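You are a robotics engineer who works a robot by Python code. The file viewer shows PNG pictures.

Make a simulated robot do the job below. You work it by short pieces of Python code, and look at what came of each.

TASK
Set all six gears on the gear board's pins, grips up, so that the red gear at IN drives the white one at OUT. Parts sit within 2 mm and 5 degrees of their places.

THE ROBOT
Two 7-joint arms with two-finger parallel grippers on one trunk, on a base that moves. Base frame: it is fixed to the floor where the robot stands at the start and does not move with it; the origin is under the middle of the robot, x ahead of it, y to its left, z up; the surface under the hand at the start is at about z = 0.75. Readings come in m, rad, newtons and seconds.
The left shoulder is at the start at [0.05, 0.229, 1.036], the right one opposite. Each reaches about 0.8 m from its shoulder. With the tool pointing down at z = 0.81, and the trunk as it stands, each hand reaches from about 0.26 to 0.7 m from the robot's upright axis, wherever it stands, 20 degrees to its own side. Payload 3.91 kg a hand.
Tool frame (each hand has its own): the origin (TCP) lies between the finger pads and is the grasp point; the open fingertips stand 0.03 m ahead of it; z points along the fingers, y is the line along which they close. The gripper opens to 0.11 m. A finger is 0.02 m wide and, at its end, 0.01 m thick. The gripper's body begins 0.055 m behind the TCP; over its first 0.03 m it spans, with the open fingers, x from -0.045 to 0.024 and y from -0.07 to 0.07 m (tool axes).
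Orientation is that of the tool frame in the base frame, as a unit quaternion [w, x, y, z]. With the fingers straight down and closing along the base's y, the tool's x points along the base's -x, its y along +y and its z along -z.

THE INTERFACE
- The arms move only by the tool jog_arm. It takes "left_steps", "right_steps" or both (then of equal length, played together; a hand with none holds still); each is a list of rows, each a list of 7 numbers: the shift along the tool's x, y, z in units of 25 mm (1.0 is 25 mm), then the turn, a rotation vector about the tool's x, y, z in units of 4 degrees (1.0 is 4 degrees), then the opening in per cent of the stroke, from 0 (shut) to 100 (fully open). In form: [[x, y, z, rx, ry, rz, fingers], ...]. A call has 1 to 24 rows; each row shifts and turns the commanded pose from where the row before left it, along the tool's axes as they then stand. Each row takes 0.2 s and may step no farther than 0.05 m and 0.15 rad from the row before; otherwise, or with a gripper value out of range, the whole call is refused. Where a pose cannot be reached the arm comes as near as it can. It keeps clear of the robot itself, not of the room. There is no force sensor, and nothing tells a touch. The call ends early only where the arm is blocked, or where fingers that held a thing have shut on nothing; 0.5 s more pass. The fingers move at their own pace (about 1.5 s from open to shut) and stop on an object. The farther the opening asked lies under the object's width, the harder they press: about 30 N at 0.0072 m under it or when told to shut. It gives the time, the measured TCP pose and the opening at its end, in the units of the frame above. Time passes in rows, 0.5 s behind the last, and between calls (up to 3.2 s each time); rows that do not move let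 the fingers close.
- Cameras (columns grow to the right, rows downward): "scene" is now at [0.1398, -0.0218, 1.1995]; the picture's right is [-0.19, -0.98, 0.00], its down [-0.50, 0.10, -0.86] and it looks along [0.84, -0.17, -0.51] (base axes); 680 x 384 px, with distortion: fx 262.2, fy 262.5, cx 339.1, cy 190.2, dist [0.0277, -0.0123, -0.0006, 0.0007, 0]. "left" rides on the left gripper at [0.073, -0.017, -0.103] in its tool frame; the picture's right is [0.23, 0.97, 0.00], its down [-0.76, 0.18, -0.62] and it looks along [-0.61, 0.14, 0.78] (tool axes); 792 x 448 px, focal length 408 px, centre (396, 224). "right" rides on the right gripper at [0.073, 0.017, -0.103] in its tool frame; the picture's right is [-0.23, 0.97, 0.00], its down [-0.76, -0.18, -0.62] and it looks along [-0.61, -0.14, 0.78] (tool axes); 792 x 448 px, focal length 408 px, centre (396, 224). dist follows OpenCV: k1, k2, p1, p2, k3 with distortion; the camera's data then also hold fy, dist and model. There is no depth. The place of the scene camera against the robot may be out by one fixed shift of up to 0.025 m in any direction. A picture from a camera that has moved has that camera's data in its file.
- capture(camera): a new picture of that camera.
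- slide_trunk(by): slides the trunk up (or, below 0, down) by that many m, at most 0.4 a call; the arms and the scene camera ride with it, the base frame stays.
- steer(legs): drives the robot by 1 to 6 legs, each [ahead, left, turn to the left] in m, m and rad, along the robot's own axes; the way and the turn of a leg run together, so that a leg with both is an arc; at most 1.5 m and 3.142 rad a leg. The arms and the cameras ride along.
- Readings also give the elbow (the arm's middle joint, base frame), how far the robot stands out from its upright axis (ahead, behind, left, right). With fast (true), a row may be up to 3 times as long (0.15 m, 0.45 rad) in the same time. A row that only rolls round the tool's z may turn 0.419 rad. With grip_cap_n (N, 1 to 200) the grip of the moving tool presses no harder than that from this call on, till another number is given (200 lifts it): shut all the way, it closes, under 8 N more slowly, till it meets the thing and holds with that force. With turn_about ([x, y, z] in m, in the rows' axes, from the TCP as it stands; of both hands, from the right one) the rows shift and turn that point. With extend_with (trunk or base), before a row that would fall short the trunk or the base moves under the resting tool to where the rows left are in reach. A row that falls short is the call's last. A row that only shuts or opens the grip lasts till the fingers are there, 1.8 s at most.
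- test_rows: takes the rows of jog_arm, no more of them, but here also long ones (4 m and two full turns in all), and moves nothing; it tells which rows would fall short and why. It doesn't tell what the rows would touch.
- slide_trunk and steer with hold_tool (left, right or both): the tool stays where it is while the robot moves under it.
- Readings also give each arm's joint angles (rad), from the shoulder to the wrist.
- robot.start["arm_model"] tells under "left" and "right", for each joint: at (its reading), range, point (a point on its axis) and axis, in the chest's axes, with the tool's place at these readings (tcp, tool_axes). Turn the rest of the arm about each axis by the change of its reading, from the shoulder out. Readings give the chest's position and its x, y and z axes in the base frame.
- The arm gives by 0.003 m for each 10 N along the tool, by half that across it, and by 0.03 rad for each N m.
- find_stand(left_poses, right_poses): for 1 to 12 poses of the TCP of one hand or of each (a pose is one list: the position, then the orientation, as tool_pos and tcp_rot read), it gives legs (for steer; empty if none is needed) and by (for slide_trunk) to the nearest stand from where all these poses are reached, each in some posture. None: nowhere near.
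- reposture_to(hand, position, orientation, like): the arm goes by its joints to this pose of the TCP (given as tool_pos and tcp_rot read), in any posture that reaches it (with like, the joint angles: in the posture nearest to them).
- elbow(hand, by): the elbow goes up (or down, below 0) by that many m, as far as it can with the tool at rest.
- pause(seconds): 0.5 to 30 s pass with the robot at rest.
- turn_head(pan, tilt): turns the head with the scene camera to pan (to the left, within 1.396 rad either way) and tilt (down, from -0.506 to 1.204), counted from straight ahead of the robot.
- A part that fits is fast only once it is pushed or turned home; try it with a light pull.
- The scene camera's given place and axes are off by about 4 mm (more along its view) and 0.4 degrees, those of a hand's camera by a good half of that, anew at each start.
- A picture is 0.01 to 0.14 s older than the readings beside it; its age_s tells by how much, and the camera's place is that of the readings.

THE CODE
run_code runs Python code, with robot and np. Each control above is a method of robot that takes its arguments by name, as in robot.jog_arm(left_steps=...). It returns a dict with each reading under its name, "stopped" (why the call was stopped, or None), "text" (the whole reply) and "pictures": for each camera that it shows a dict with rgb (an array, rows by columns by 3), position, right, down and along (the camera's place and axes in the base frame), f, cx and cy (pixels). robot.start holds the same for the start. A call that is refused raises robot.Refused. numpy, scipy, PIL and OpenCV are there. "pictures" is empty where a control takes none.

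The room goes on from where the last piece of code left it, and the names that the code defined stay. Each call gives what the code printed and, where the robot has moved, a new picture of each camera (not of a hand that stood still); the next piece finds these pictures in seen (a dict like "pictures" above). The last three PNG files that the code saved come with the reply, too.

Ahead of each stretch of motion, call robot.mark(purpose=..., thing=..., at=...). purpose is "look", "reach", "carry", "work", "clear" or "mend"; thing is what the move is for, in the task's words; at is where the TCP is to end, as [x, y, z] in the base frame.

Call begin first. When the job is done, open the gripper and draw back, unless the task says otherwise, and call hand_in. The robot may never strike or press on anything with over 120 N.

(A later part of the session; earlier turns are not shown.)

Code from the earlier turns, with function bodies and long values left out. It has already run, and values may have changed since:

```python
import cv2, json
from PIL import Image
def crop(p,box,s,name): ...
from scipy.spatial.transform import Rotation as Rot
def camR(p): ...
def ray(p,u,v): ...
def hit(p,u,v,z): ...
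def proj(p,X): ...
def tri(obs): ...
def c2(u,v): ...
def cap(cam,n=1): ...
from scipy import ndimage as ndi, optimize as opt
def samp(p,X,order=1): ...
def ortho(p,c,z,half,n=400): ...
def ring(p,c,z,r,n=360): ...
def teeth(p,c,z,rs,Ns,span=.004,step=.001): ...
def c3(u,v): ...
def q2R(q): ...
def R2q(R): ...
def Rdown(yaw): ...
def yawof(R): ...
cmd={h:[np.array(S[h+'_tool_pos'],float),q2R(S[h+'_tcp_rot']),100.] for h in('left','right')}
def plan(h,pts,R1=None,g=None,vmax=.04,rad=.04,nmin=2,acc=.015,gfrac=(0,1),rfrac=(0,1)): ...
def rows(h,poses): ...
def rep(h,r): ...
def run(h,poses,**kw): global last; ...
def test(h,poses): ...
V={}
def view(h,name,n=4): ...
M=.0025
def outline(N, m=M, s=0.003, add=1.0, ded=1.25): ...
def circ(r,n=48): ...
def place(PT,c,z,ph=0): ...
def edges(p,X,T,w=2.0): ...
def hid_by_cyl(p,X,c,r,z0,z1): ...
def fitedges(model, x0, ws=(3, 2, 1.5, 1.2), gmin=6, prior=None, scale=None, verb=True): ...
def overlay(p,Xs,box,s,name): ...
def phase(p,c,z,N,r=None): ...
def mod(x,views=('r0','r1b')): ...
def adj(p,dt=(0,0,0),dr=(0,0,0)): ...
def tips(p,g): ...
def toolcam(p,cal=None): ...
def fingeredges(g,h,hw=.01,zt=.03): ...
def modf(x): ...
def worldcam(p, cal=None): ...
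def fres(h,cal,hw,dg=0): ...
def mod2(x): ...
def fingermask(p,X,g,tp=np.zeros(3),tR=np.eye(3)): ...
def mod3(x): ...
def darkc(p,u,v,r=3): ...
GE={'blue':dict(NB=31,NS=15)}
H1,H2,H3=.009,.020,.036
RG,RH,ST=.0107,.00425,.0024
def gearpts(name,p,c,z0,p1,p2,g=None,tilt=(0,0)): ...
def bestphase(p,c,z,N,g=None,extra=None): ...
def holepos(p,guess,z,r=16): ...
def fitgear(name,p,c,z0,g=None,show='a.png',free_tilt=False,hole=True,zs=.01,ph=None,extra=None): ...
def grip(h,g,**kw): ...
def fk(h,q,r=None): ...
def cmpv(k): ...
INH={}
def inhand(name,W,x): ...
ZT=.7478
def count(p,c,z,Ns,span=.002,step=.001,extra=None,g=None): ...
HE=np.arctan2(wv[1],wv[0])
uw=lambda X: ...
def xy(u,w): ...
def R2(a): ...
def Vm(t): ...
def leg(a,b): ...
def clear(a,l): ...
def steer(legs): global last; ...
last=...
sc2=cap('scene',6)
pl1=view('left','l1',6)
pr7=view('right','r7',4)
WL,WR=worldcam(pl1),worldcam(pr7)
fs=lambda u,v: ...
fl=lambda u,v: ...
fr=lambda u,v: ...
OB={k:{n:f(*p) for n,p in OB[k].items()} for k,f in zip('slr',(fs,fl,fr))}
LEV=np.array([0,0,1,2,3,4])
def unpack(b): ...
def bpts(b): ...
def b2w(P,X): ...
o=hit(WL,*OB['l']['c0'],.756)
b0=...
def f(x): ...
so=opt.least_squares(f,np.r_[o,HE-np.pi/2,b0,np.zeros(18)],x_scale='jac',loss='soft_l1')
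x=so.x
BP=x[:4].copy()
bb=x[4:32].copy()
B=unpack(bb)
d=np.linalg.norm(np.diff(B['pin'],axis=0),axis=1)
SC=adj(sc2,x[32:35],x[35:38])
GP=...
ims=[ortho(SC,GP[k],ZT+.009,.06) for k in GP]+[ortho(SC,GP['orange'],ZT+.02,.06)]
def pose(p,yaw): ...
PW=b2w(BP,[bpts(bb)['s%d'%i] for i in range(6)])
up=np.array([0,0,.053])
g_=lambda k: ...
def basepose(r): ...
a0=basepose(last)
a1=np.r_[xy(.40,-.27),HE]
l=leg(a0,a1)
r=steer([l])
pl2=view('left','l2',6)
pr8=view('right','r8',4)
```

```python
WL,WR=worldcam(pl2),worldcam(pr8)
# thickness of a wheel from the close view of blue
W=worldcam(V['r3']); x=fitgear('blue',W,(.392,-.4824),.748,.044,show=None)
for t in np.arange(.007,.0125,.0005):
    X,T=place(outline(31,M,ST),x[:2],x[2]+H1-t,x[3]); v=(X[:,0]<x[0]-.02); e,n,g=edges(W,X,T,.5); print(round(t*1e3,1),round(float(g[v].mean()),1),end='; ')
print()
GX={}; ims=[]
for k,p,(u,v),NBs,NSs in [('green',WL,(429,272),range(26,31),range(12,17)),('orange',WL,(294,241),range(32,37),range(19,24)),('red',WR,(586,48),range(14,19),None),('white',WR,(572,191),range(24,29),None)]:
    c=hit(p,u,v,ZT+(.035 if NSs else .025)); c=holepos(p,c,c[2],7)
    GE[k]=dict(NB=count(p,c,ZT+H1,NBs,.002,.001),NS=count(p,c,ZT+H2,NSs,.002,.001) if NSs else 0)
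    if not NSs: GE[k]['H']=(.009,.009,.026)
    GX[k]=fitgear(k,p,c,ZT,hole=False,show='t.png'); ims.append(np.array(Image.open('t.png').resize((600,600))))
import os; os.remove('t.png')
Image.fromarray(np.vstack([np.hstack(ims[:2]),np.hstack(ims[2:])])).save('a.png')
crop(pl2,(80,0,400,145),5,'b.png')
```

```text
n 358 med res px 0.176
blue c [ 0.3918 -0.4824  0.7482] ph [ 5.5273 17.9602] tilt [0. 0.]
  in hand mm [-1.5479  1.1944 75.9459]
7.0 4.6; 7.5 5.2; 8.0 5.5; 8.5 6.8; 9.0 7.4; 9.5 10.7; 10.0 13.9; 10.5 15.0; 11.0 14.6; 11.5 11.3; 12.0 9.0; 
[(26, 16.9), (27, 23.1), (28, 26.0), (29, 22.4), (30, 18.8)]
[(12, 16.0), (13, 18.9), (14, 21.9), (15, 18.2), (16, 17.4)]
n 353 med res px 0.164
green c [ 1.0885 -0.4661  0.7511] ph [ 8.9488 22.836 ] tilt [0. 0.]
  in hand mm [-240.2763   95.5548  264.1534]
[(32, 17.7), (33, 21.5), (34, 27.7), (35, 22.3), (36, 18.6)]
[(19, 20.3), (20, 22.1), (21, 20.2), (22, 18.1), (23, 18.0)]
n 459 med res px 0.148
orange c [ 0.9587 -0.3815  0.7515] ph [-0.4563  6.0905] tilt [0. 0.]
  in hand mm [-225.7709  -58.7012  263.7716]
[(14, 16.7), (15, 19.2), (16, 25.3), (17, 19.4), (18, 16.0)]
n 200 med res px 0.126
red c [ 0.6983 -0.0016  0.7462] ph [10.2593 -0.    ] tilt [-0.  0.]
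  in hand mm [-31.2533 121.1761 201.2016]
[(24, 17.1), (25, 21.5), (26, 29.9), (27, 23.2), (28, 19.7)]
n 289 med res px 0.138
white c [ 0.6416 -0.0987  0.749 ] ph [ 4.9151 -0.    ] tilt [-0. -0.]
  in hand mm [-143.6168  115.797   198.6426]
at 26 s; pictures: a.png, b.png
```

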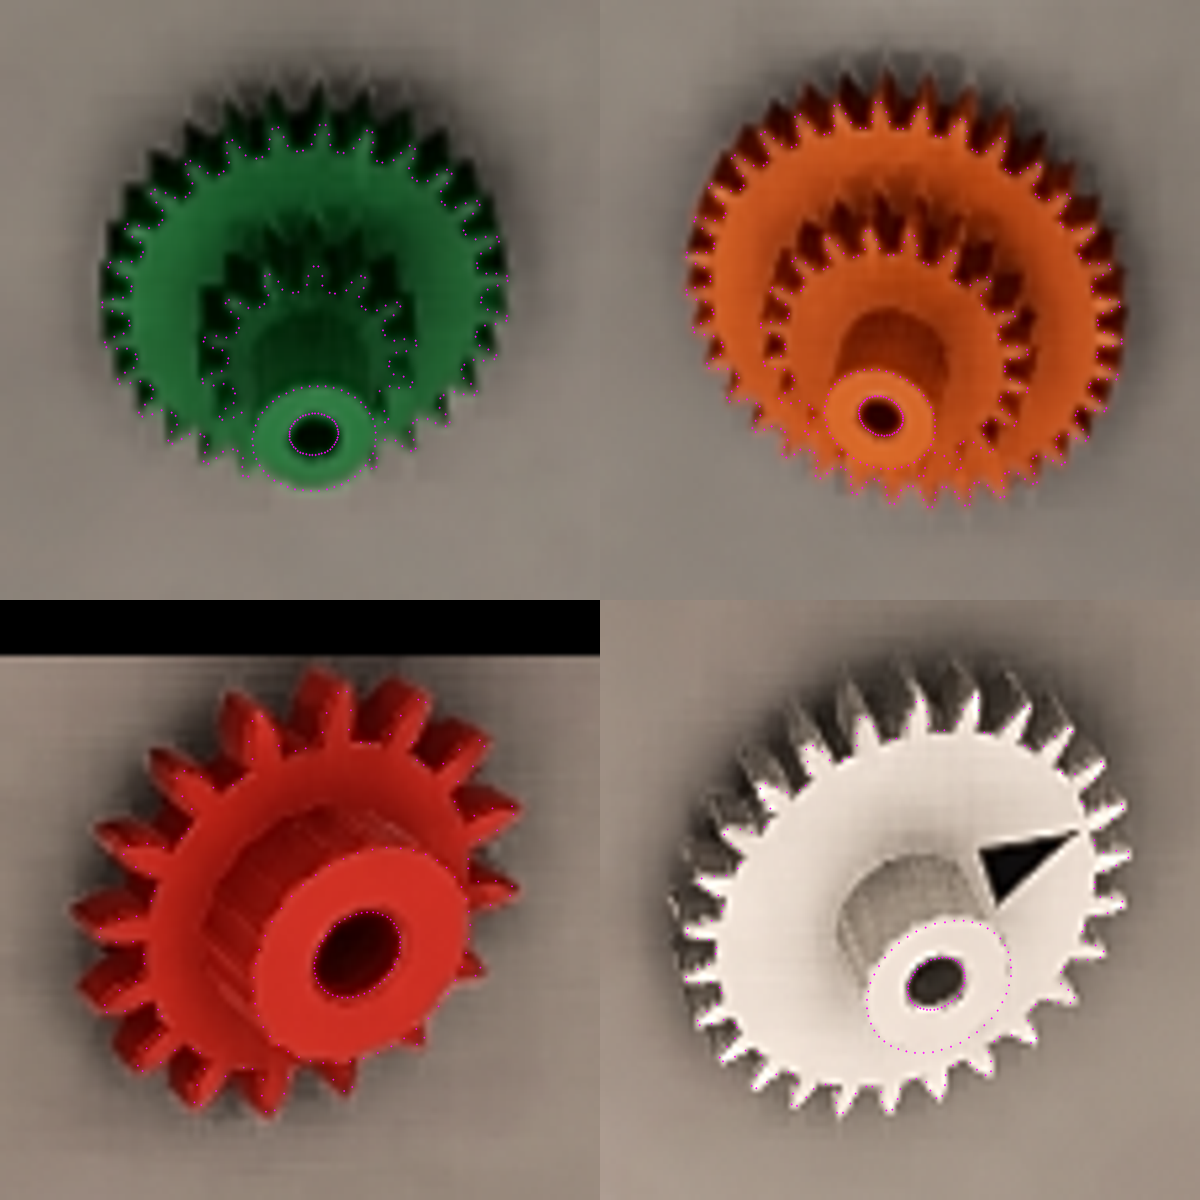

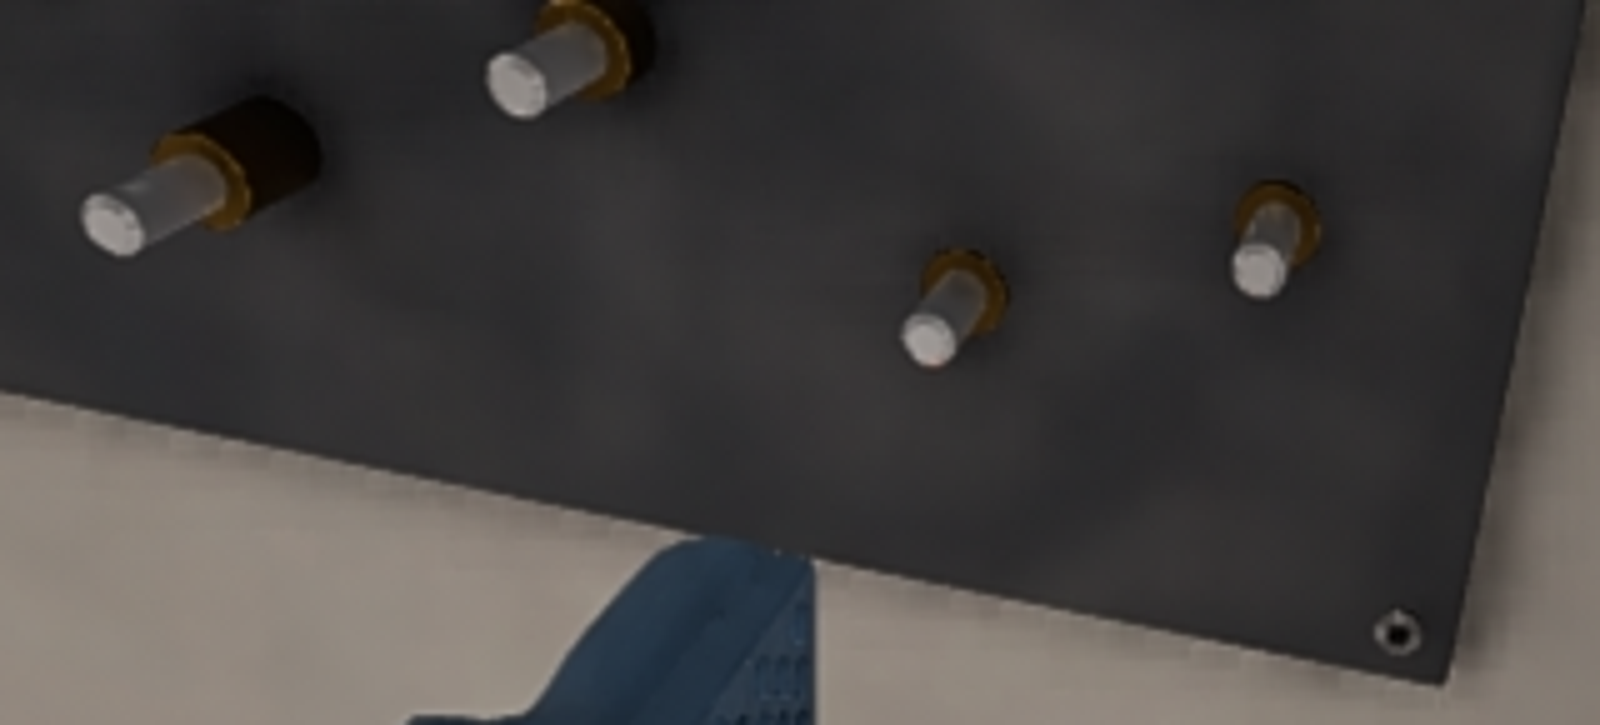

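```python
H1,H2,H3=.010,.021,.037; ZT=.7475
for k in('red','white'): GE[k]['H']=(.010,.010,.0265)
INH['blue']['d'][2]+=.001
YAW=HE
cmd['left'][0]=(cmd['left'][0]+2*WL['ep'])/3; cmd['left'][1]=WL['eR']
c=holepos(WL,GX['green'],ZT+.036,7); print(c)
ps=plan('left',[[*c[:2],.885],[*c[:2],.83]],Rdown(YAW),40,rad=.06)
t=robot.test_rows(left_steps=rows('left',ps+[(np.r_[c[:2],.80],Rdown(YAW),40)]))['text']; print(t)
if 'every row' in t:
    robot.mark(purpose='reach',thing='green gear',at=[*c[:2],.801])
    r=run('left',ps); W=worldcam(view('left','l3')); cmpv('l3'); x=fitgear('green',W,c,ZT,.044,free_tilt=True)
```

```text
[ 1.0903 -0.4569  0.7835]
every row is in reach
left t 28.2 stop None pos [ 1.0889 -0.4618  0.8279] err mm [-1.3599 -4.8965 -2.1   ] rot err deg [-0.119   0.1957 -0.2521] gap 0.0443 q [1.525, 0.567, -1.543, 0.965, -1.604, 1.55, -2.742] elbow [1.3062, -0.2532, 1.0235] chest [1.1223, 0.2063, 1.0352]
l3 read [-1.4 -4.9 -2.1] [-0.12  0.2  -0.25] cam [-0.9 -4.9 -1.5] [-0.12  0.04 -0.14] fk [-1.3 -4.1 -3.2] [-0.03  0.07 -0.2 ]
n 86 med res px 0.376
green c [ 1.0918 -0.4551  0.7441] ph [ 7.8825 24.067 ] tilt [ 2.6805 -0.9493]
  in hand mm [ 7.4328 -0.6779 84.0311]
at 28 s; pictures: scene, left, a.png
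```

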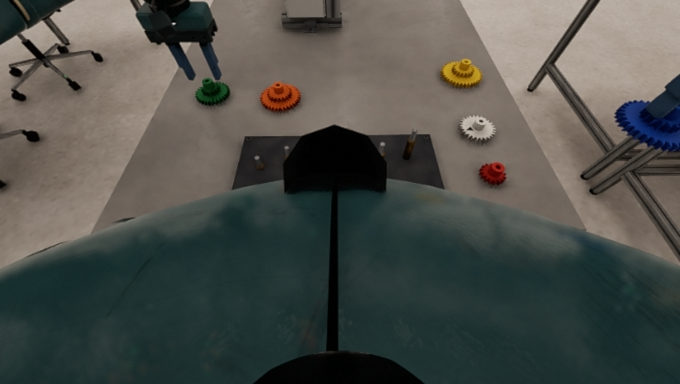

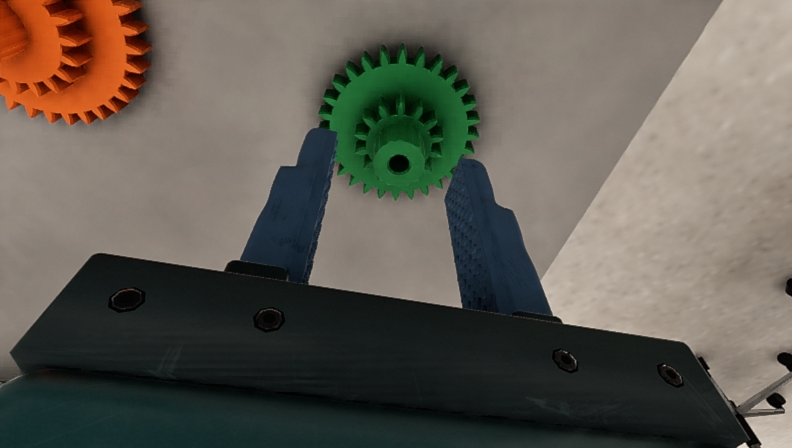

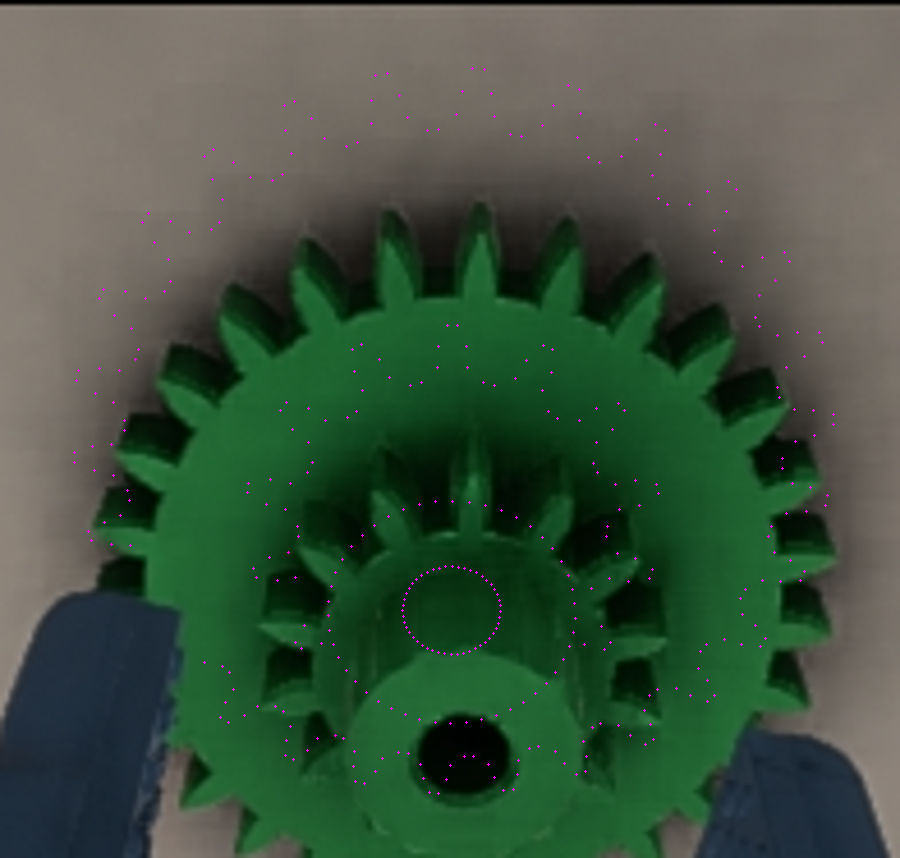

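```python
def holepos(p,guess,z,r=None):
    X=np.r_[guess[:2],z]; u,v=proj(p,X)[0].round().astype(int); k=p['f']/((X-p['position'])@camR(p)[:,2]); r=int(.016*k); s=RH*k/1.45
    im=np.log(p['rgbf'].max(2)+15); a=ndi.gaussian_filter(im,s,order=(2,0)); b=ndi.gaussian_filter(im,s,order=(0,2)); c=ndi.gaussian_filter(im,s,order=(1,1))
    e=(a+b)/2-np.sqrt(((a-b)/2)**2+c*c); v0,u0=max(v-r,0),max(u-r,0); w=e[v0:v+r+1,u0:u+r+1]; j=np.unravel_index(w.argmax(),w.shape)
    return hit(p,u0+j[1],v0+j[0],z)
x=fitgear('green',W,c,ZT,.044,free_tilt=True)
x=fitgear('green',W,x,ZT,.044,show=None); xg=x
xf=fitgear('green',WL,x,ZT,show=None)
```

```text
n 346 med res px 0.271
green c [ 1.0891 -0.469   0.7474] ph [ 8.807  21.7297] tilt [ 0.2036 -0.0064]
  in hand mm [-6.1468  3.4163 80.8215]
n 346 med res px 0.171
green c [ 1.0891 -0.4691  0.7474] ph [ 8.8197 21.7571] tilt [0. 0.]
  in hand mm [-6.2131  3.4491 80.8004]
n 353 med res px 0.167
green c [ 1.0886 -0.4661  0.7501] ph [ 8.9498 22.8362] tilt [0. 0.]
  in hand mm [-240.2687   95.5522  265.1435]
at 28 s; pictures: a.png
```

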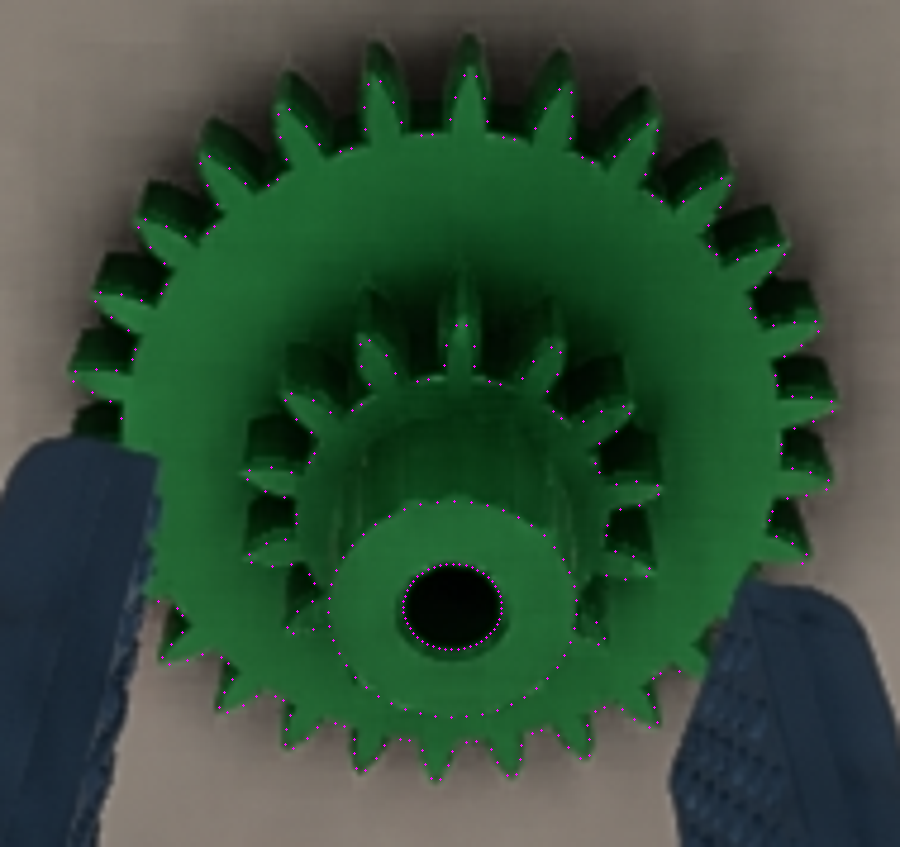

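```python
def take(h,name,W,x,tag):
    G=GE[name]; dz=G.get('H',(H1,H2,H3))[1]+.033
    d=x[:3]+[0,0,dz]-W['ep']; d[:2]-=(W['eR']@[0,0,dz])[:2]; p0=cmd[h][0]
    robot.mark(purpose='reach',thing=name+' gear',at=[float(v) for v in W['ep']+d])
    run(h,plan(h,[p0+d*[1,1,.5],p0+d],None,36,acc=.007,vmax=.02))
    W=worldcam(view(h,tag+'a')); x=fitgear(name,W,x[:2],x[2],.04,show=None); e=W['eR'].T@(x[:3]-W['ep'])
    if np.abs(e[:2]).max()<.004 and abs(e[2]-dz)<.0026:
        grip(h,0); W=worldcam(view(h,tag+'b')); x=fitgear(name,W,x[:2],x[2],.021,free_tilt=True); inhand(name,W,x); return W,x,True
    print('NOT CLOSED'); return W,x,False
W,x,ok=take('left','green',W,xg,'l4'); cmpv('l4a')
```

```text
left t 29.3 stop None pos [ 1.0897 -0.4654  0.8022] err mm [-0.6847 -1.3376 -1.0141] rot err deg [-0.119   0.1957 -0.2521] gap 0.0411 q [1.484, 0.548, -1.55, 0.922, -1.614, 1.503, -2.765] elbow [1.3037, -0.2518, 1.0113] chest [1.1223, 0.2062, 1.0351]
n 295 med res px 0.177
green c [ 1.0905 -0.4688  0.7475] ph [ 8.792  21.7865] tilt [0. 0.]
  in hand mm [-2.4477  1.8305 55.1393]
left t 30.1 stop None pos [ 1.0898 -0.4654  0.8024] err mm [-0.5847 -1.3376 -0.8141] rot err deg [-0.1574  0.0383 -0.2521] gap 0.0205 q [1.485, 0.548, -1.55, 0.923, -1.616, 1.503, -2.765] elbow [1.3037, -0.2518, 1.0113] chest [1.1223, 0.2063, 1.0351]
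n 228 med res px 0.299
green c [ 1.0893 -0.4681  0.7475] ph [ 8.3002 -1.5308] tilt [0.2397 0.2877]
  in hand mm [-2.3948  0.2099 55.2267]
l4a read [-0.7 -1.3 -1. ] [-0.12  0.2  -0.25] cam [ 0.2 -2.  -0.2] [-0.04  0.12 -0.18] fk [-2.1 -1.2 -1.7] [-0.08  0.19 -0.19]
at 30 s; pictures: scene, left, a.png
```

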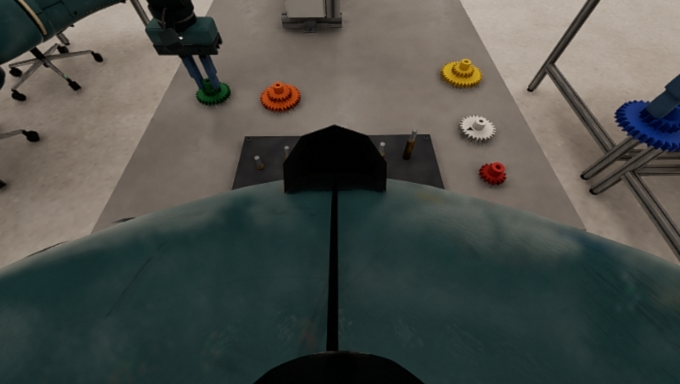

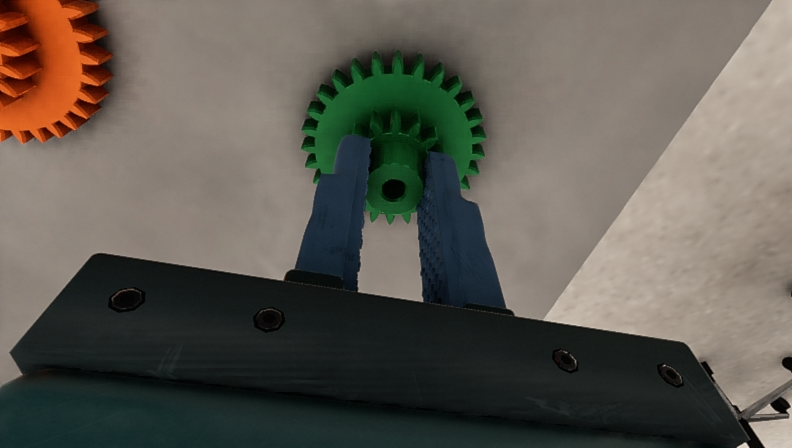

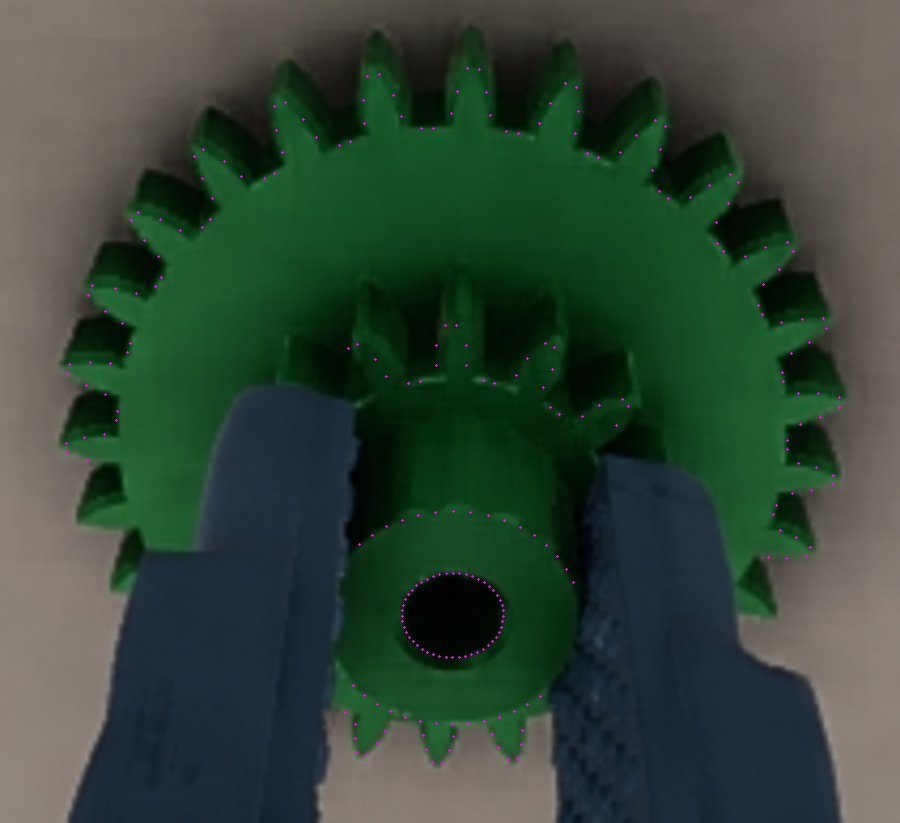

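```python
LP=.025
def overpin(name,i,R,dz): return PW[i]+[0,0,dz]-R@INH[name]['d']
T=overpin('green',1,Rdown(YAW),LP+.012); p0=cmd['left'][0]
ps=plan('left',[[*p0[:2],.88],[*T[:2],.885],T],Rdown(YAW),0,rad=.05,acc=.012)
t=robot.test_rows(left_steps=rows('left',ps+[(T-[0,0,.04],Rdown(YAW),0)]))['text']; print(t,len(ps))
if 'every row' in t:
    robot.mark(purpose='carry',thing='green gear',at=list(overpin('green',1,Rdown(YAW),0)))
    r=run('left',ps); W=worldcam(view('left','l5')); cmpv('l5'); c=W['ep']+W['eR']@INH['green']['d']; x=fitgear('green',W,c,c[2],.021,free_tilt=True,show=None)
    crop(W,(0,0,640,260),2.5,'a.png')
```

```text
every row is in reach 12
left t 32.9 stop None pos [ 1.0083 -0.2075  0.85  ] err mm [-1.3159 -0.6167 -0.0533] rot err deg [-0.119   0.1957 -0.2521] gap 0.0205 q [1.539, 0.557, -1.532, 1.873, -1.593, 1.597, -1.824] elbow [1.3057, -0.2547, 1.034] chest [1.1225, 0.2062, 1.0392]
l5 read [-1.3 -0.6 -0.1] [-0.12  0.2  -0.25] cam [-1.2 -0.1  2. ] [-0.12  0.19 -0.22] fk [-2.  -0.3 -0.5] [-0.12  0.19 -0.16]
n 237 med res px 0.217
green c [ 1.0072 -0.2096  0.7958] ph [ 8.302  20.9843] tilt [0.3129 0.2596]
  in hand mm [-2.4087  0.2274 55.2485]
at 33 s; pictures: scene, left, a.png
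```

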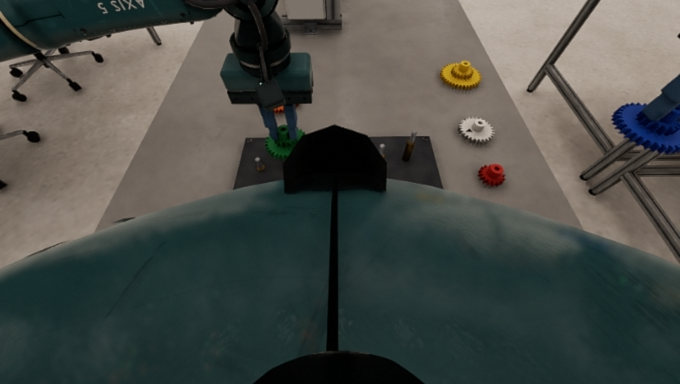

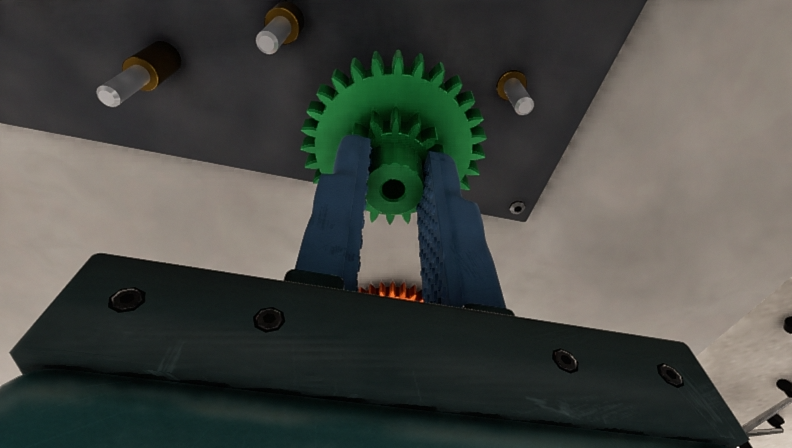

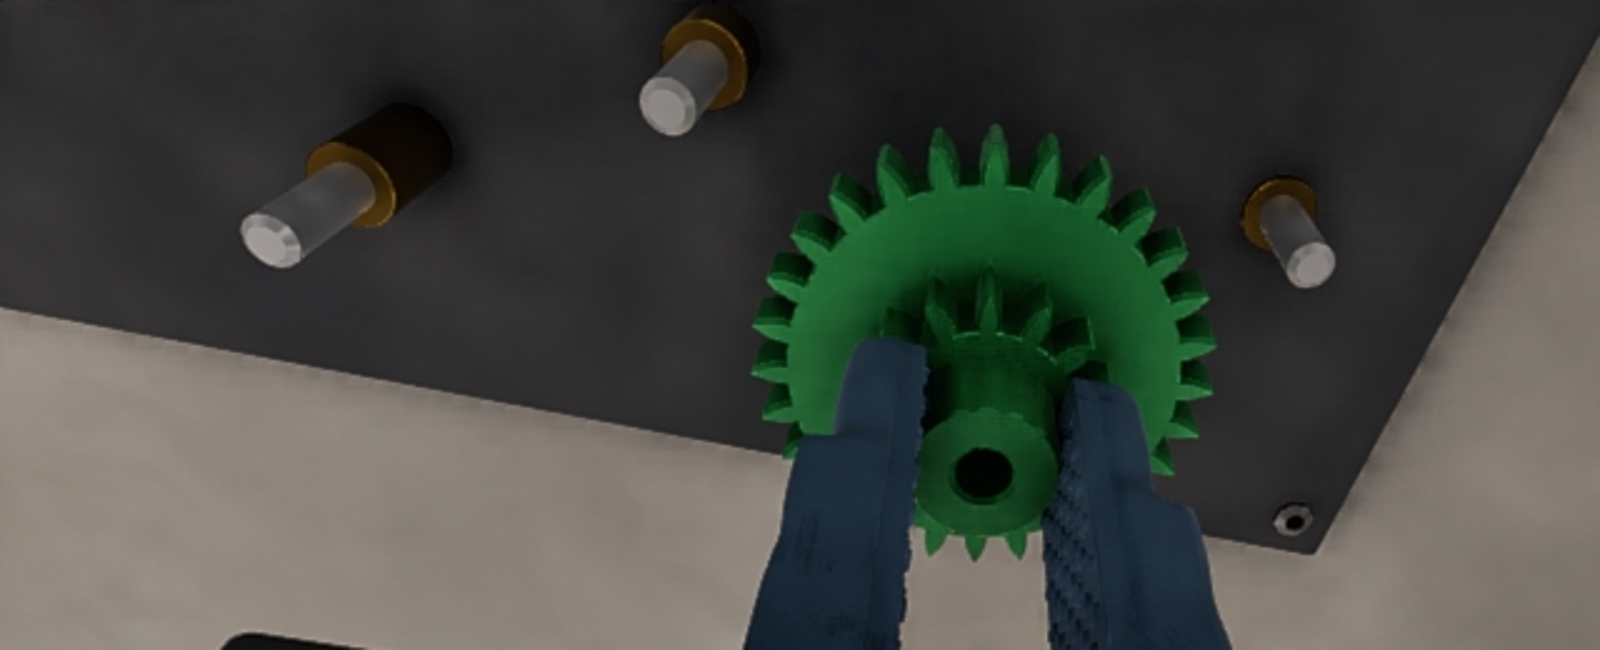

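```python
BODY={'left':[(0,290),(12,268),(50,228),(125,238),(128,252),(690,328),(715,352),(792,440),(792,448),(0,448)],
      'right':[(0,440),(45,358),(80,316),(665,232),(740,222),(778,262),(792,280),(792,448),(0,448)]}
BM={h:cv2.dilate(cv2.fillPoly(np.zeros((448,792),np.uint8),[np.array(v,np.int32)],1),np.ones((9,9),np.uint8))>0 for h,v in BODY.items()}
def fingermask(p,X,g,tp=np.zeros(3),tR=np.eye(3)):
    o=tR.T@(np.array(p['position'])-tp); Y=(X-tp)@tR; h=np.zeros(len(X),bool)
    for z in np.linspace(-.055,.03,35):
        t=(z-Y[:,2])/(o[2]-Y[:,2]); Z=Y+t[:,None]*(o-Y); th=.012 if z>.01 else .019
        h|=(t>0)&(np.abs(Z[:,0])<.0115)&(np.abs(Z[:,1])>g/2-.001)&(np.abs(Z[:,1])<g/2+th)
    uv=proj(p,X).round().astype(int); h|=BM[p['hand']][np.clip(uv[:,1],0,447),np.clip(uv[:,0],0,791)]
    return h
def boardpts(b,cam):
    B=unpack(b); ch=b[28]; X=[];T=[];K=[]
    def line(a,c,n,k,m=.04):
        a,c=np.array(a,float),np.array(c,float); X.append(a+np.linspace(m,1-m,n)[:,None]*(c-a)); T.append(np.tile((c-a)/np.linalg.norm(c-a),(n,1))); K.extend([k]*n)
    L,Wd=B['L'],B['W']
    line((0,Wd,0),(L,Wd,0),70,(-1,0),.01)
    for a,ins in((0,cam[0]>0),(L,cam[0]<L)):
        z=0 if ins else -B['t']; line((a,0,z),(a,Wd,z),28,(-1,0 if ins else 9))
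    for a0,a1 in B['lab']:
        q=[(a0,B['lb'][0],0),(a1,B['lb'][0],0),(a1,B['lb'][1],0),(a0,B['lb'][1],0)]
        for i in range(4): line(q[i],q[(i+1)%4],6,(-1,1),.15)
    for i in range(6):
        c=B['pin'][i]; h=B['h0']+LEV[i]*B['dh']; d=c-cam[:2]; d/=np.linalg.norm(d); n=np.array([-d[1],d[0]]); a=np.arctan2(d[1],d[0])
        for r,z,m,k in((B['rs'],h,28,2),(B['rp']-ch,h+B['lp'],16,3),(B['rp'],h+B['lp']-b[29],20,4)):
            x_,t_=place(circ(r,m),c,z,a); X.append(x_);T.append(t_);K.extend([(i,k)]*m)
        for s in(-1,1):
            line((*(c+s*n*B['rp']),h),(*(c+s*n*B['rp']),h+B['lp']-.002),8,(i,5),.1)
            if LEV[i]: line((*(c+s*n*B['rs']),0),(*(c+s*n*B['rs']),h),3*LEV[i],(i,6),.1)
    return np.vstack(X),np.vstack(T),np.array(K)
def gearhide(p,X,name,c,z0,mg=.002):
    G=GE[name]; h1,h2,h3=G.get('H',(H1,H2,H3))
    h=hid_by_cyl(p,X,c,M*(G['NB']/2+1)+mg,z0,z0+h1)|hid_by_cyl(p,X,c,RG+mg,z0+h1,z0+h3)
    if G['NS']: h|=hid_by_cyl(p,X,c,M*(G['NS']/2+1)+mg,z0+h1,z0+h2)
    return h
ORDER=['red','green','yellow','blue','orange','white']
def w2b(P,X): return (np.array(X)-P[:3])@Rot.from_euler('z',P[3]).as_matrix()
def adjW(W,d):
    # move hand and camera together, turning about a point under the hand
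    c=W['ep']-[0,0,.06]; R=Rot.from_rotvec(d[3:6]).as_matrix(); q=dict(W); q['right'],q['down'],q['along']=(R@camR(W)).T
    q['position']=c+R@(W['position']-c)+d[:3]; q['ep']=c+R@(W['ep']-c)+d[:3]; q['eR']=R@W['eR']; return q
def boardvis(p,b,held,placed):
    B=unpack(b); X,T,K=boardpts(b,w2b(BP,p['position'])); X=b2w(BP,X); g=p['read'][p['hand']+'_finger_gap']
    v=~fingermask(p,X,g-.002,p['ep'],p['eR'])&~fingermask(p,X,g+.002,p['ep'],p['eR'])&(K[:,1]!=9)
    for i in range(6):
        c=b2w(BP,[*B['pin'][i],B['h0']+LEV[i]*B['dh']])
        v&=~(hid_by_cyl(p,X,c,B['rp']+.001,c[2],c[2]+B['lp'])&((K[:,0]!=i)|(K[:,1]==2)))
        v&=~(hid_by_cyl(p,X,c,B['rs']+.002,BP[2],c[2])&(K[:,0]!=i))
    if held:
        c=p['ep']+p['eR']@INH[held]['d']; v&=~gearhide(p,X,held,c,c[2])
    for n in placed:
        c=PW[ORDER.index(n)]; v&=~gearhide(p,X,n,c,c[2])&(K[:,0]!=ORDER.index(n))
    v&=~((K[:,1]==3)&(np.linalg.norm(X-p['position'],axis=1)>.27))
    return v
RB=Rot.from_euler('z',BP[3]).as_matrix()
def bmodel(p,b,v,p0=None):
    X,T,K=boardpts(b,w2b(BP,(p0 or p)['position'])); return (p,b2w(BP,X),T@RB.T,v)
def coarse(W,b,held,placed,span=.006):
    v=boardvis(W,b,held,placed); _,X,T,_=bmodel(W,b,v); X=X[v]; T=T[v]
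    im=W['rgbf']; gx=ndi.gaussian_filter(im,(1.2,1.2,0),order=(0,1,0)); gy=ndi.gaussian_filter(im,(1.2,1.2,0),order=(1,0,0))
    t=proj(W,X+T*1e-4)-proj(W,X); t/=np.linalg.norm(t,axis=1)[:,None]; best=(-1,)
    for dx in np.arange(-span,span+1e-9,.0006):
        for dy in np.arange(-span,span+1e-9,.0006):
            for dz in(-.003,-.0015,0,.0015,.003):
                uv=proj(W,X-[dx,dy,dz]).round().astype(int); ok=(uv[:,0]>=0)&(uv[:,0]<792)&(uv[:,1]>=0)&(uv[:,1]<448); u,w=uv[ok].T
                s=np.sqrt(np.linalg.norm(gx[w,u]*-t[ok,1:2]+gy[w,u]*t[ok,:1],axis=1)).sum(); best=max(best,(s,dx,dy,dz))
    return np.r_[best[1:],0,0,0]
bb=np.r_[bb[:28],.001,.001]; bb[24]=.0255
SUMS=np.array([44,50,49,49,46])
BV={}
def addview(k,held=None,placed=()):
    W=worldcam(V[k]); d=coarse(W,bb,held,placed); v=boardvis(adjW(W,d),bb,held,placed)
    d=fitedges(lambda x:[bmodel(adjW(W,x),bb,v,W)],d,ws=(2.5,2,1.5,1.2),gmin=4,prior=lambda x:np.r_[x[:3]/.004,x[3:]/.004]*.5)
    BV[k]=dict(W=W,d=d,held=held,placed=placed); print(k,'shift mm',d[:3]*1e3,'turn deg',np.degrees(d[3:])); return adjW(W,d)
def bundle(keys):
    global bb,PW
    vs=[boardvis(adjW(BV[k]['W'],BV[k]['d']),bb,BV[k]['held'],BV[k]['placed']) for k in keys]; n=len(bb); b0=bb.copy()
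    md=lambda x:[bmodel(adjW(BV[k]['W'],x[n+1+6*i:n+7+6*i]),x[:n],vs[i],BV[k]['W']) for i,k in enumerate(keys)]
    def prior(x):
        d=x[n+1:].reshape(-1,6); g=np.linalg.norm(np.diff(x[10:22].reshape(6,2),axis=0),axis=1)
        return np.r_[(d[:,:3]/.0015).ravel(),(d[:,3:]/.004).ravel(),(x[:n]-b0)/.004,(g-SUMS*M/2-x[n])/.0001,x[n]/.0005]*.7
    x=fitedges(md,np.r_[bb,0,np.concatenate([BV[k]['d'] for k in keys])],ws=(2,1.5,1.2),gmin=4,prior=prior)
    bb=x[:n]; print(unpack(bb),bb[28:],'slack',x[n]*1e3,'gaps',np.linalg.norm(np.diff(bb[10:22].reshape(6,2),axis=0),axis=1)*1e3)
    for i,k in enumerate(keys): BV[k]['d']=d=x[n+1+6*i:n+7+6*i]; print(k,d[:3]*1e3,np.degrees(d[3:]))
    PW=b2w(BP,[bpts(bb)['s%d'%i] for i in range(6)])
def bshow(k,box,s,name):
    W=adjW(BV[k]['W'],BV[k]['d']); v=boardvis(W,bb,BV[k]['held'],BV[k]['placed']); overlay(W,[bmodel(W,bb,v)[1][v]],box,s,name)
import time; t0=time.time()
for k,hd in [('l1',None),('l2',None),('r7','blue'),('l5','green')]: addview(k,hd)
bundle(['l1','l2','r7','l5']); print(time.time()-t0)
bshow('l5',(70,0,560,230),3.2,'a.png'); bshow('l2',(80,0,400,145),5,'b.png'); bshow('l1',(0,100,390,300),4,'c.png')
def offset(k,name,i):
    W=adjW(BV[k]['W'],BV[k]['d']); c=W['ep']+W['eR']@INH[name]['d']; e=c-PW[i]; print('bore - seat mm',e*1e3,'tool axes',W['eR'].T@e*1e3,'tool tilt deg',np.degrees(W['eR'][:2,2])); return e
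e=offset('l5','green',1)
```

```text
n 283 med res px 0.205
l1 shift mm [ 1.1364  0.9034 -1.2254] turn deg [0.2173 0.3469 0.0158]
n 308 med res px 0.23
l2 shift mm [-0.0143 -1.2827 -2.4625] turn deg [ 0.4487 -0.0134  0.2198]
n 17 med res px 0.13
r7 shift mm [-1.9171  1.9962  0.6897] turn deg [-0.0379  0.0279 -0.0045]
n 273 med res px 0.243
l5 shift mm [-0.8578  0.8152 -1.1489] turn deg [ 0.0709 -0.2698  0.4723]
n 888 med res px 0.131
{'L': np.float64(0.3696256679871404), 'W': np.float64(0.14947844404207472), 'lab': array([[0.0253, 0.0601],
       [0.1296, 0.2404],
       [0.2919, 0.3368]]), 'lb': array([0.0065, 0.0275]), 'pin': array([[0.0428, 0.0714],
       [0.093 , 0.0938],
       [0.1489, 0.0663],
       [0.2029, 0.095 ],
       [0.2586, 0.0698],
       [0.3124, 0.0898]]), 'h0': np.float64(0.003200988469218489), 'dh': np.float64(0.011035305741138571), 'lp': np.float64(0.02579574951818435), 'rs': np.float64(0.006946396911757955), 'rp': np.float64(0.004066645362922345), 't': np.float64(0.008)} [0.0013 0.0016] slack -0.11113058851267472 gaps [54.8869 62.3627 61.1622 61.1391 57.3884]
l1 [-2.0078  1.1712  0.1476] [ 0.0646 -0.014   0.2701]
l2 [-0.3211  0.7911 -0.6996] [-0.1363 -0.0041  0.3366]
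r7 [-2.6192 -0.1964  0.2408] [-0.0485  0.0079 -0.0404]
l5 [-1.3499  0.5567 -0.105 ] [-0.0417 -0.0514  0.3819]
15.848382711410522
bore - seat mm [-2.3574  0.2999 35.7651] tool axes [ -0.9426  -2.2651 -35.7599] tool tilt deg [-0.1408 -0.1618]
at 33 s; pictures: a.png, b.png, c.png
```

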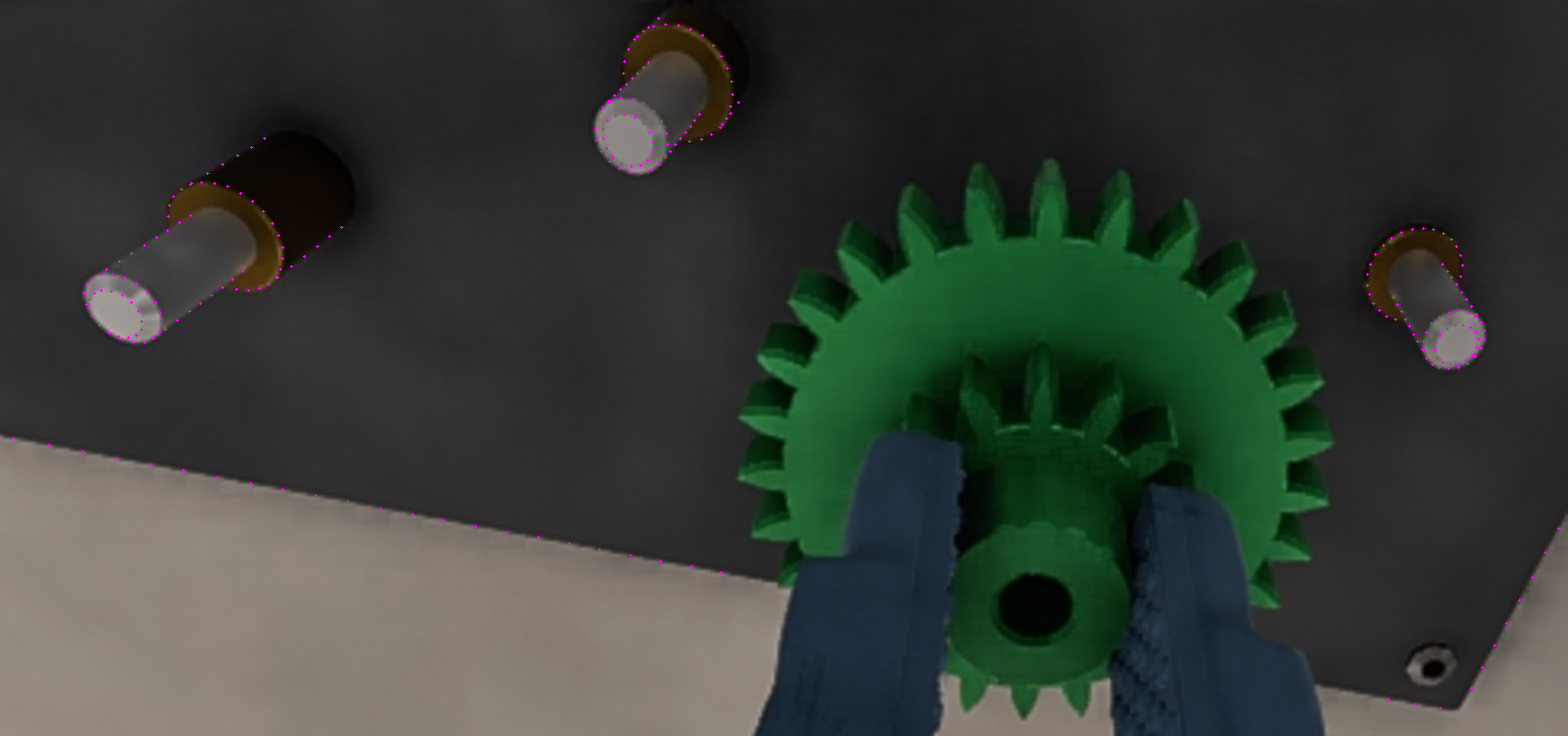

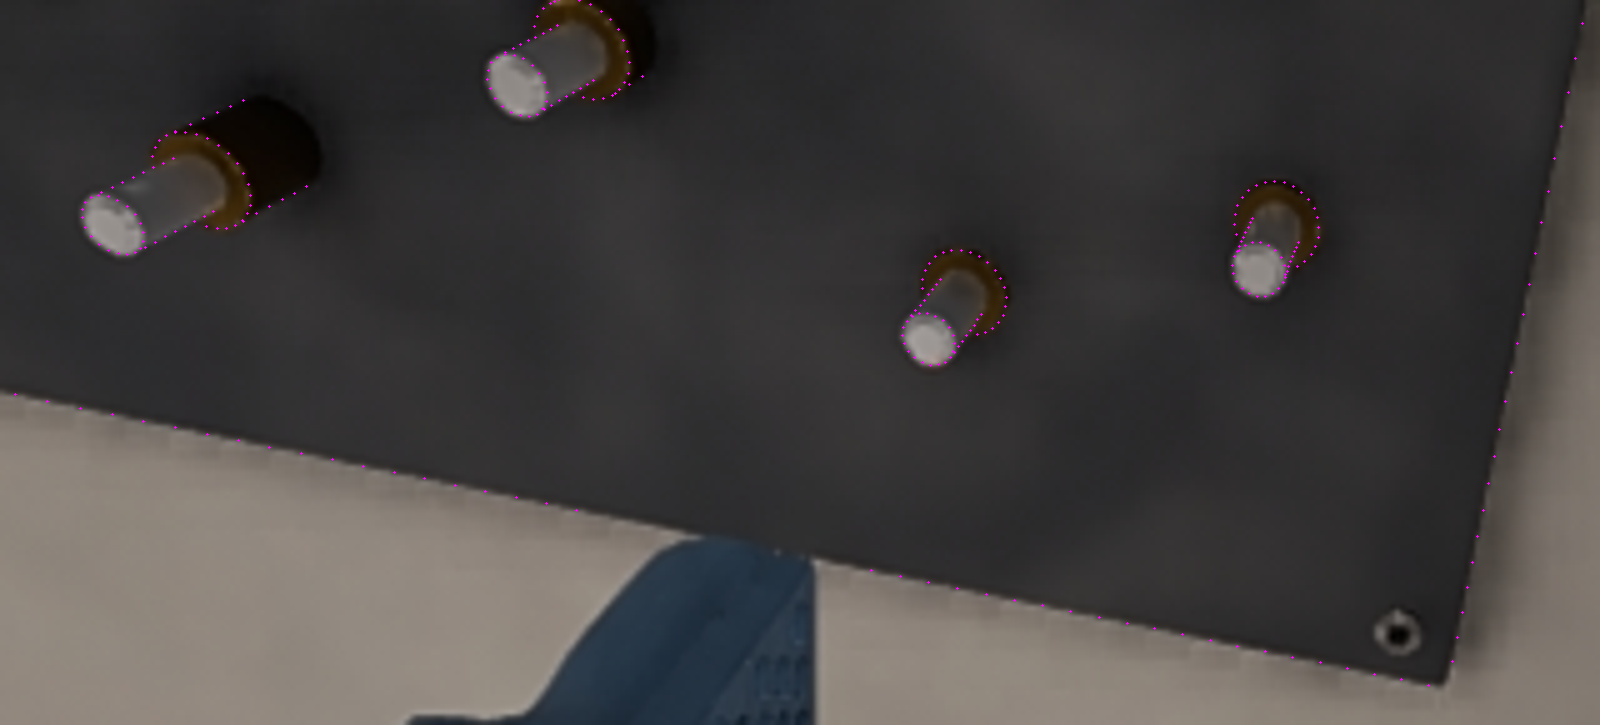

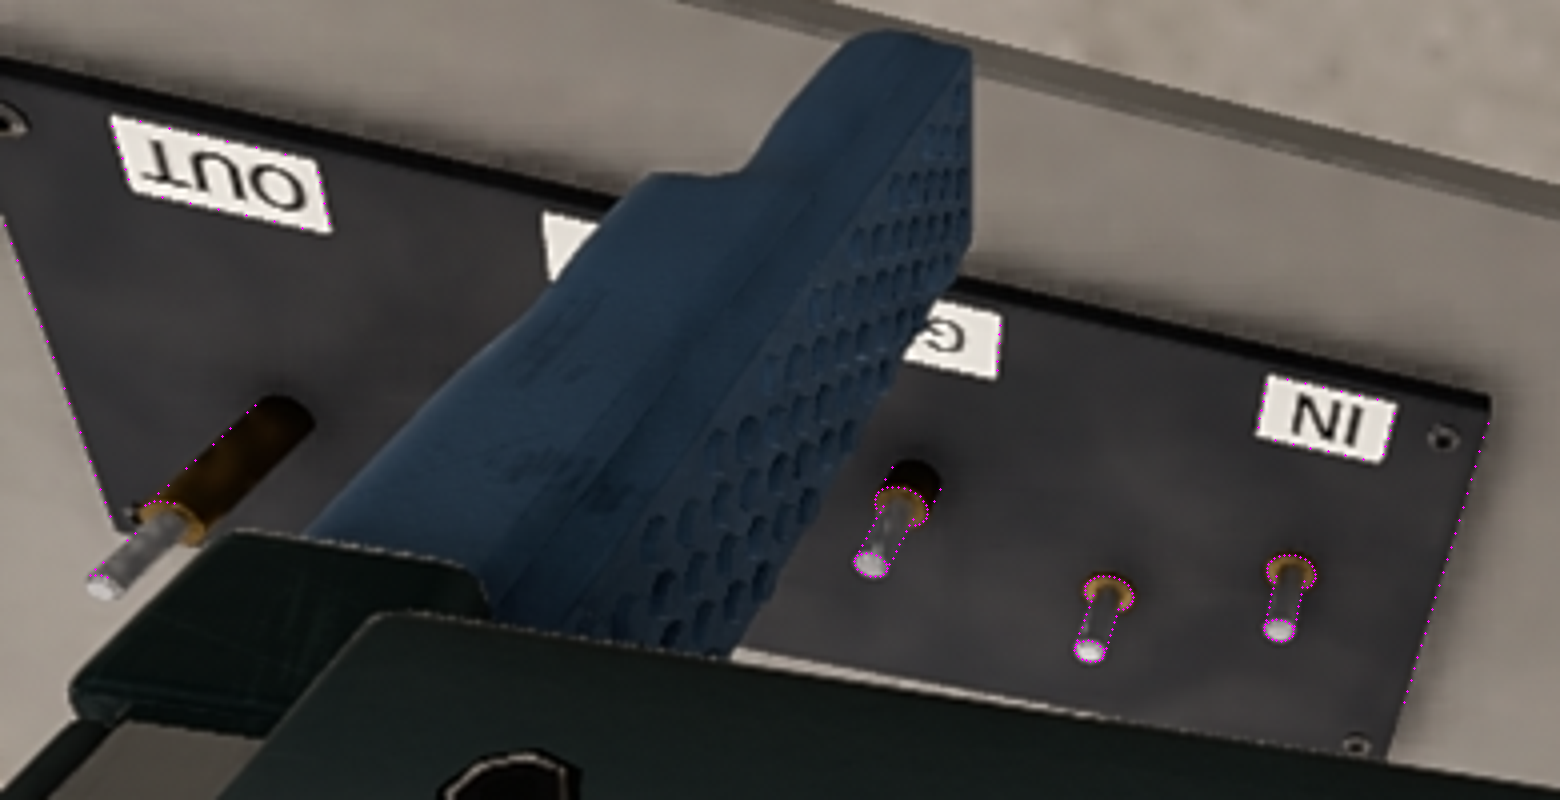

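```python
LP=.026
def rel(h,d,dyaw=0,g=None,acc=.004,vmax=.012,via=None):
    p0,R0,_=cmd[h]; pts=([p0+np.array(via)] if via is not None else [])+[p0+np.array(d)]
    return run(h,plan(h,pts,Rot.from_euler('z',dyaw).as_matrix()@R0,g,acc=acc,vmax=vmax))
def check(h,k,name,i,placed):
    view(h,k); W=addview(k,name,placed); c=W['ep']+W['eR']@INH[name]['d']
    x=fitgear(name,W,c,c[2],.021,free_tilt=True,show=None,hole=False,ph=INH[name]['ph']+yawof(W['eR'])); inhand(name,W,x)
    return offset(k,name,i),W,x
rel('left',[-e[0],-e[1],LP+.0025-e[2]])
e,W,x=check('left','l6','green',1,[])
```

```text
left t 33.6 stop None pos [ 1.0126 -0.2074  0.8421] err mm [ 0.6267 -0.2168 -0.6882] rot err deg [-0.119   0.1957 -0.2521] gap 0.0205 q [1.525, 0.569, -1.543, 1.885, -1.609, 1.585, -1.826] elbow [1.3082, -0.2553, 1.0266] chest [1.1226, 0.2062, 1.0392]
n 278 med res px 0.137
l6 shift mm [-1.7327  0.0919  0.6362] turn deg [ 0.015  -0.0916  0.3296]
n 233 med res px 0.258
green c [ 1.0098 -0.2093  0.7878] ph [ 8.6796 -1.0925] tilt [0.3868 0.1919]
  in hand mm [-2.3607  0.1887 55.2096]
bore - seat mm [ 1.5863  0.0558 27.8609] tool axes [  0.7133   1.3733 -27.8631] tool tilt deg [-0.0798 -0.1031]
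at 34 s; pictures: scene, left
```

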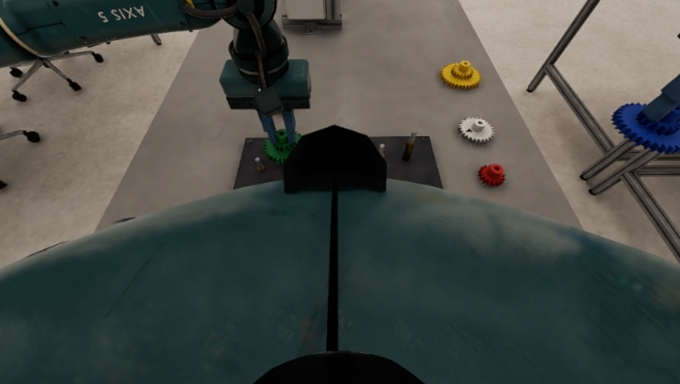

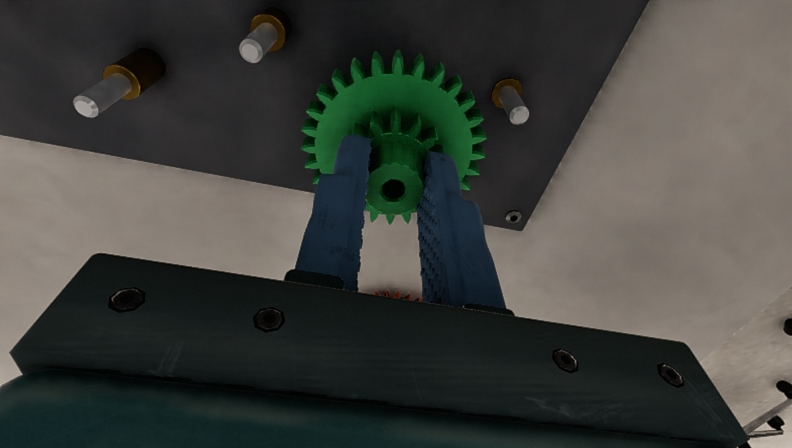

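```python
d=-.85*e[:2]
p0,R0,g0=cmd['left']
run('left',[(p0+[*d,-.001],R0,0),(p0+[*d,-.003],R0,0),(p0+[*d,-.006],R0,0)])
e,W,x=check('left','l7','green',1,[])
```

```text
left t 34.6 stop None pos [ 1.0097 -0.2066  0.836 ] err mm [-0.9249  0.6306 -0.7882] rot err deg [-0.1574  0.0383 -0.2521] gap 0.0205 q [1.515, 0.562, -1.55, 1.876, -1.621, 1.576, -1.826] elbow [1.3081, -0.255, 1.0244] chest [1.1226, 0.2062, 1.0392]
n 283 med res px 0.13
l7 shift mm [-1.0318 -0.0087  0.726 ] turn deg [-0.0662 -0.0163  0.3237]
n 233 med res px 0.252
green c [ 1.008  -0.2094  0.7815] ph [ 8.6706 -1.2373] tilt [0.3045 0.109 ]
  in hand mm [-2.3326  0.212  55.1654]
bore - seat mm [-0.2508 -0.0395 21.5827] tool axes [ -0.2097  -0.1844 -21.5824] tool tilt deg [-0.0241 -0.166 ]
at 35 s; pictures: scene, left
```

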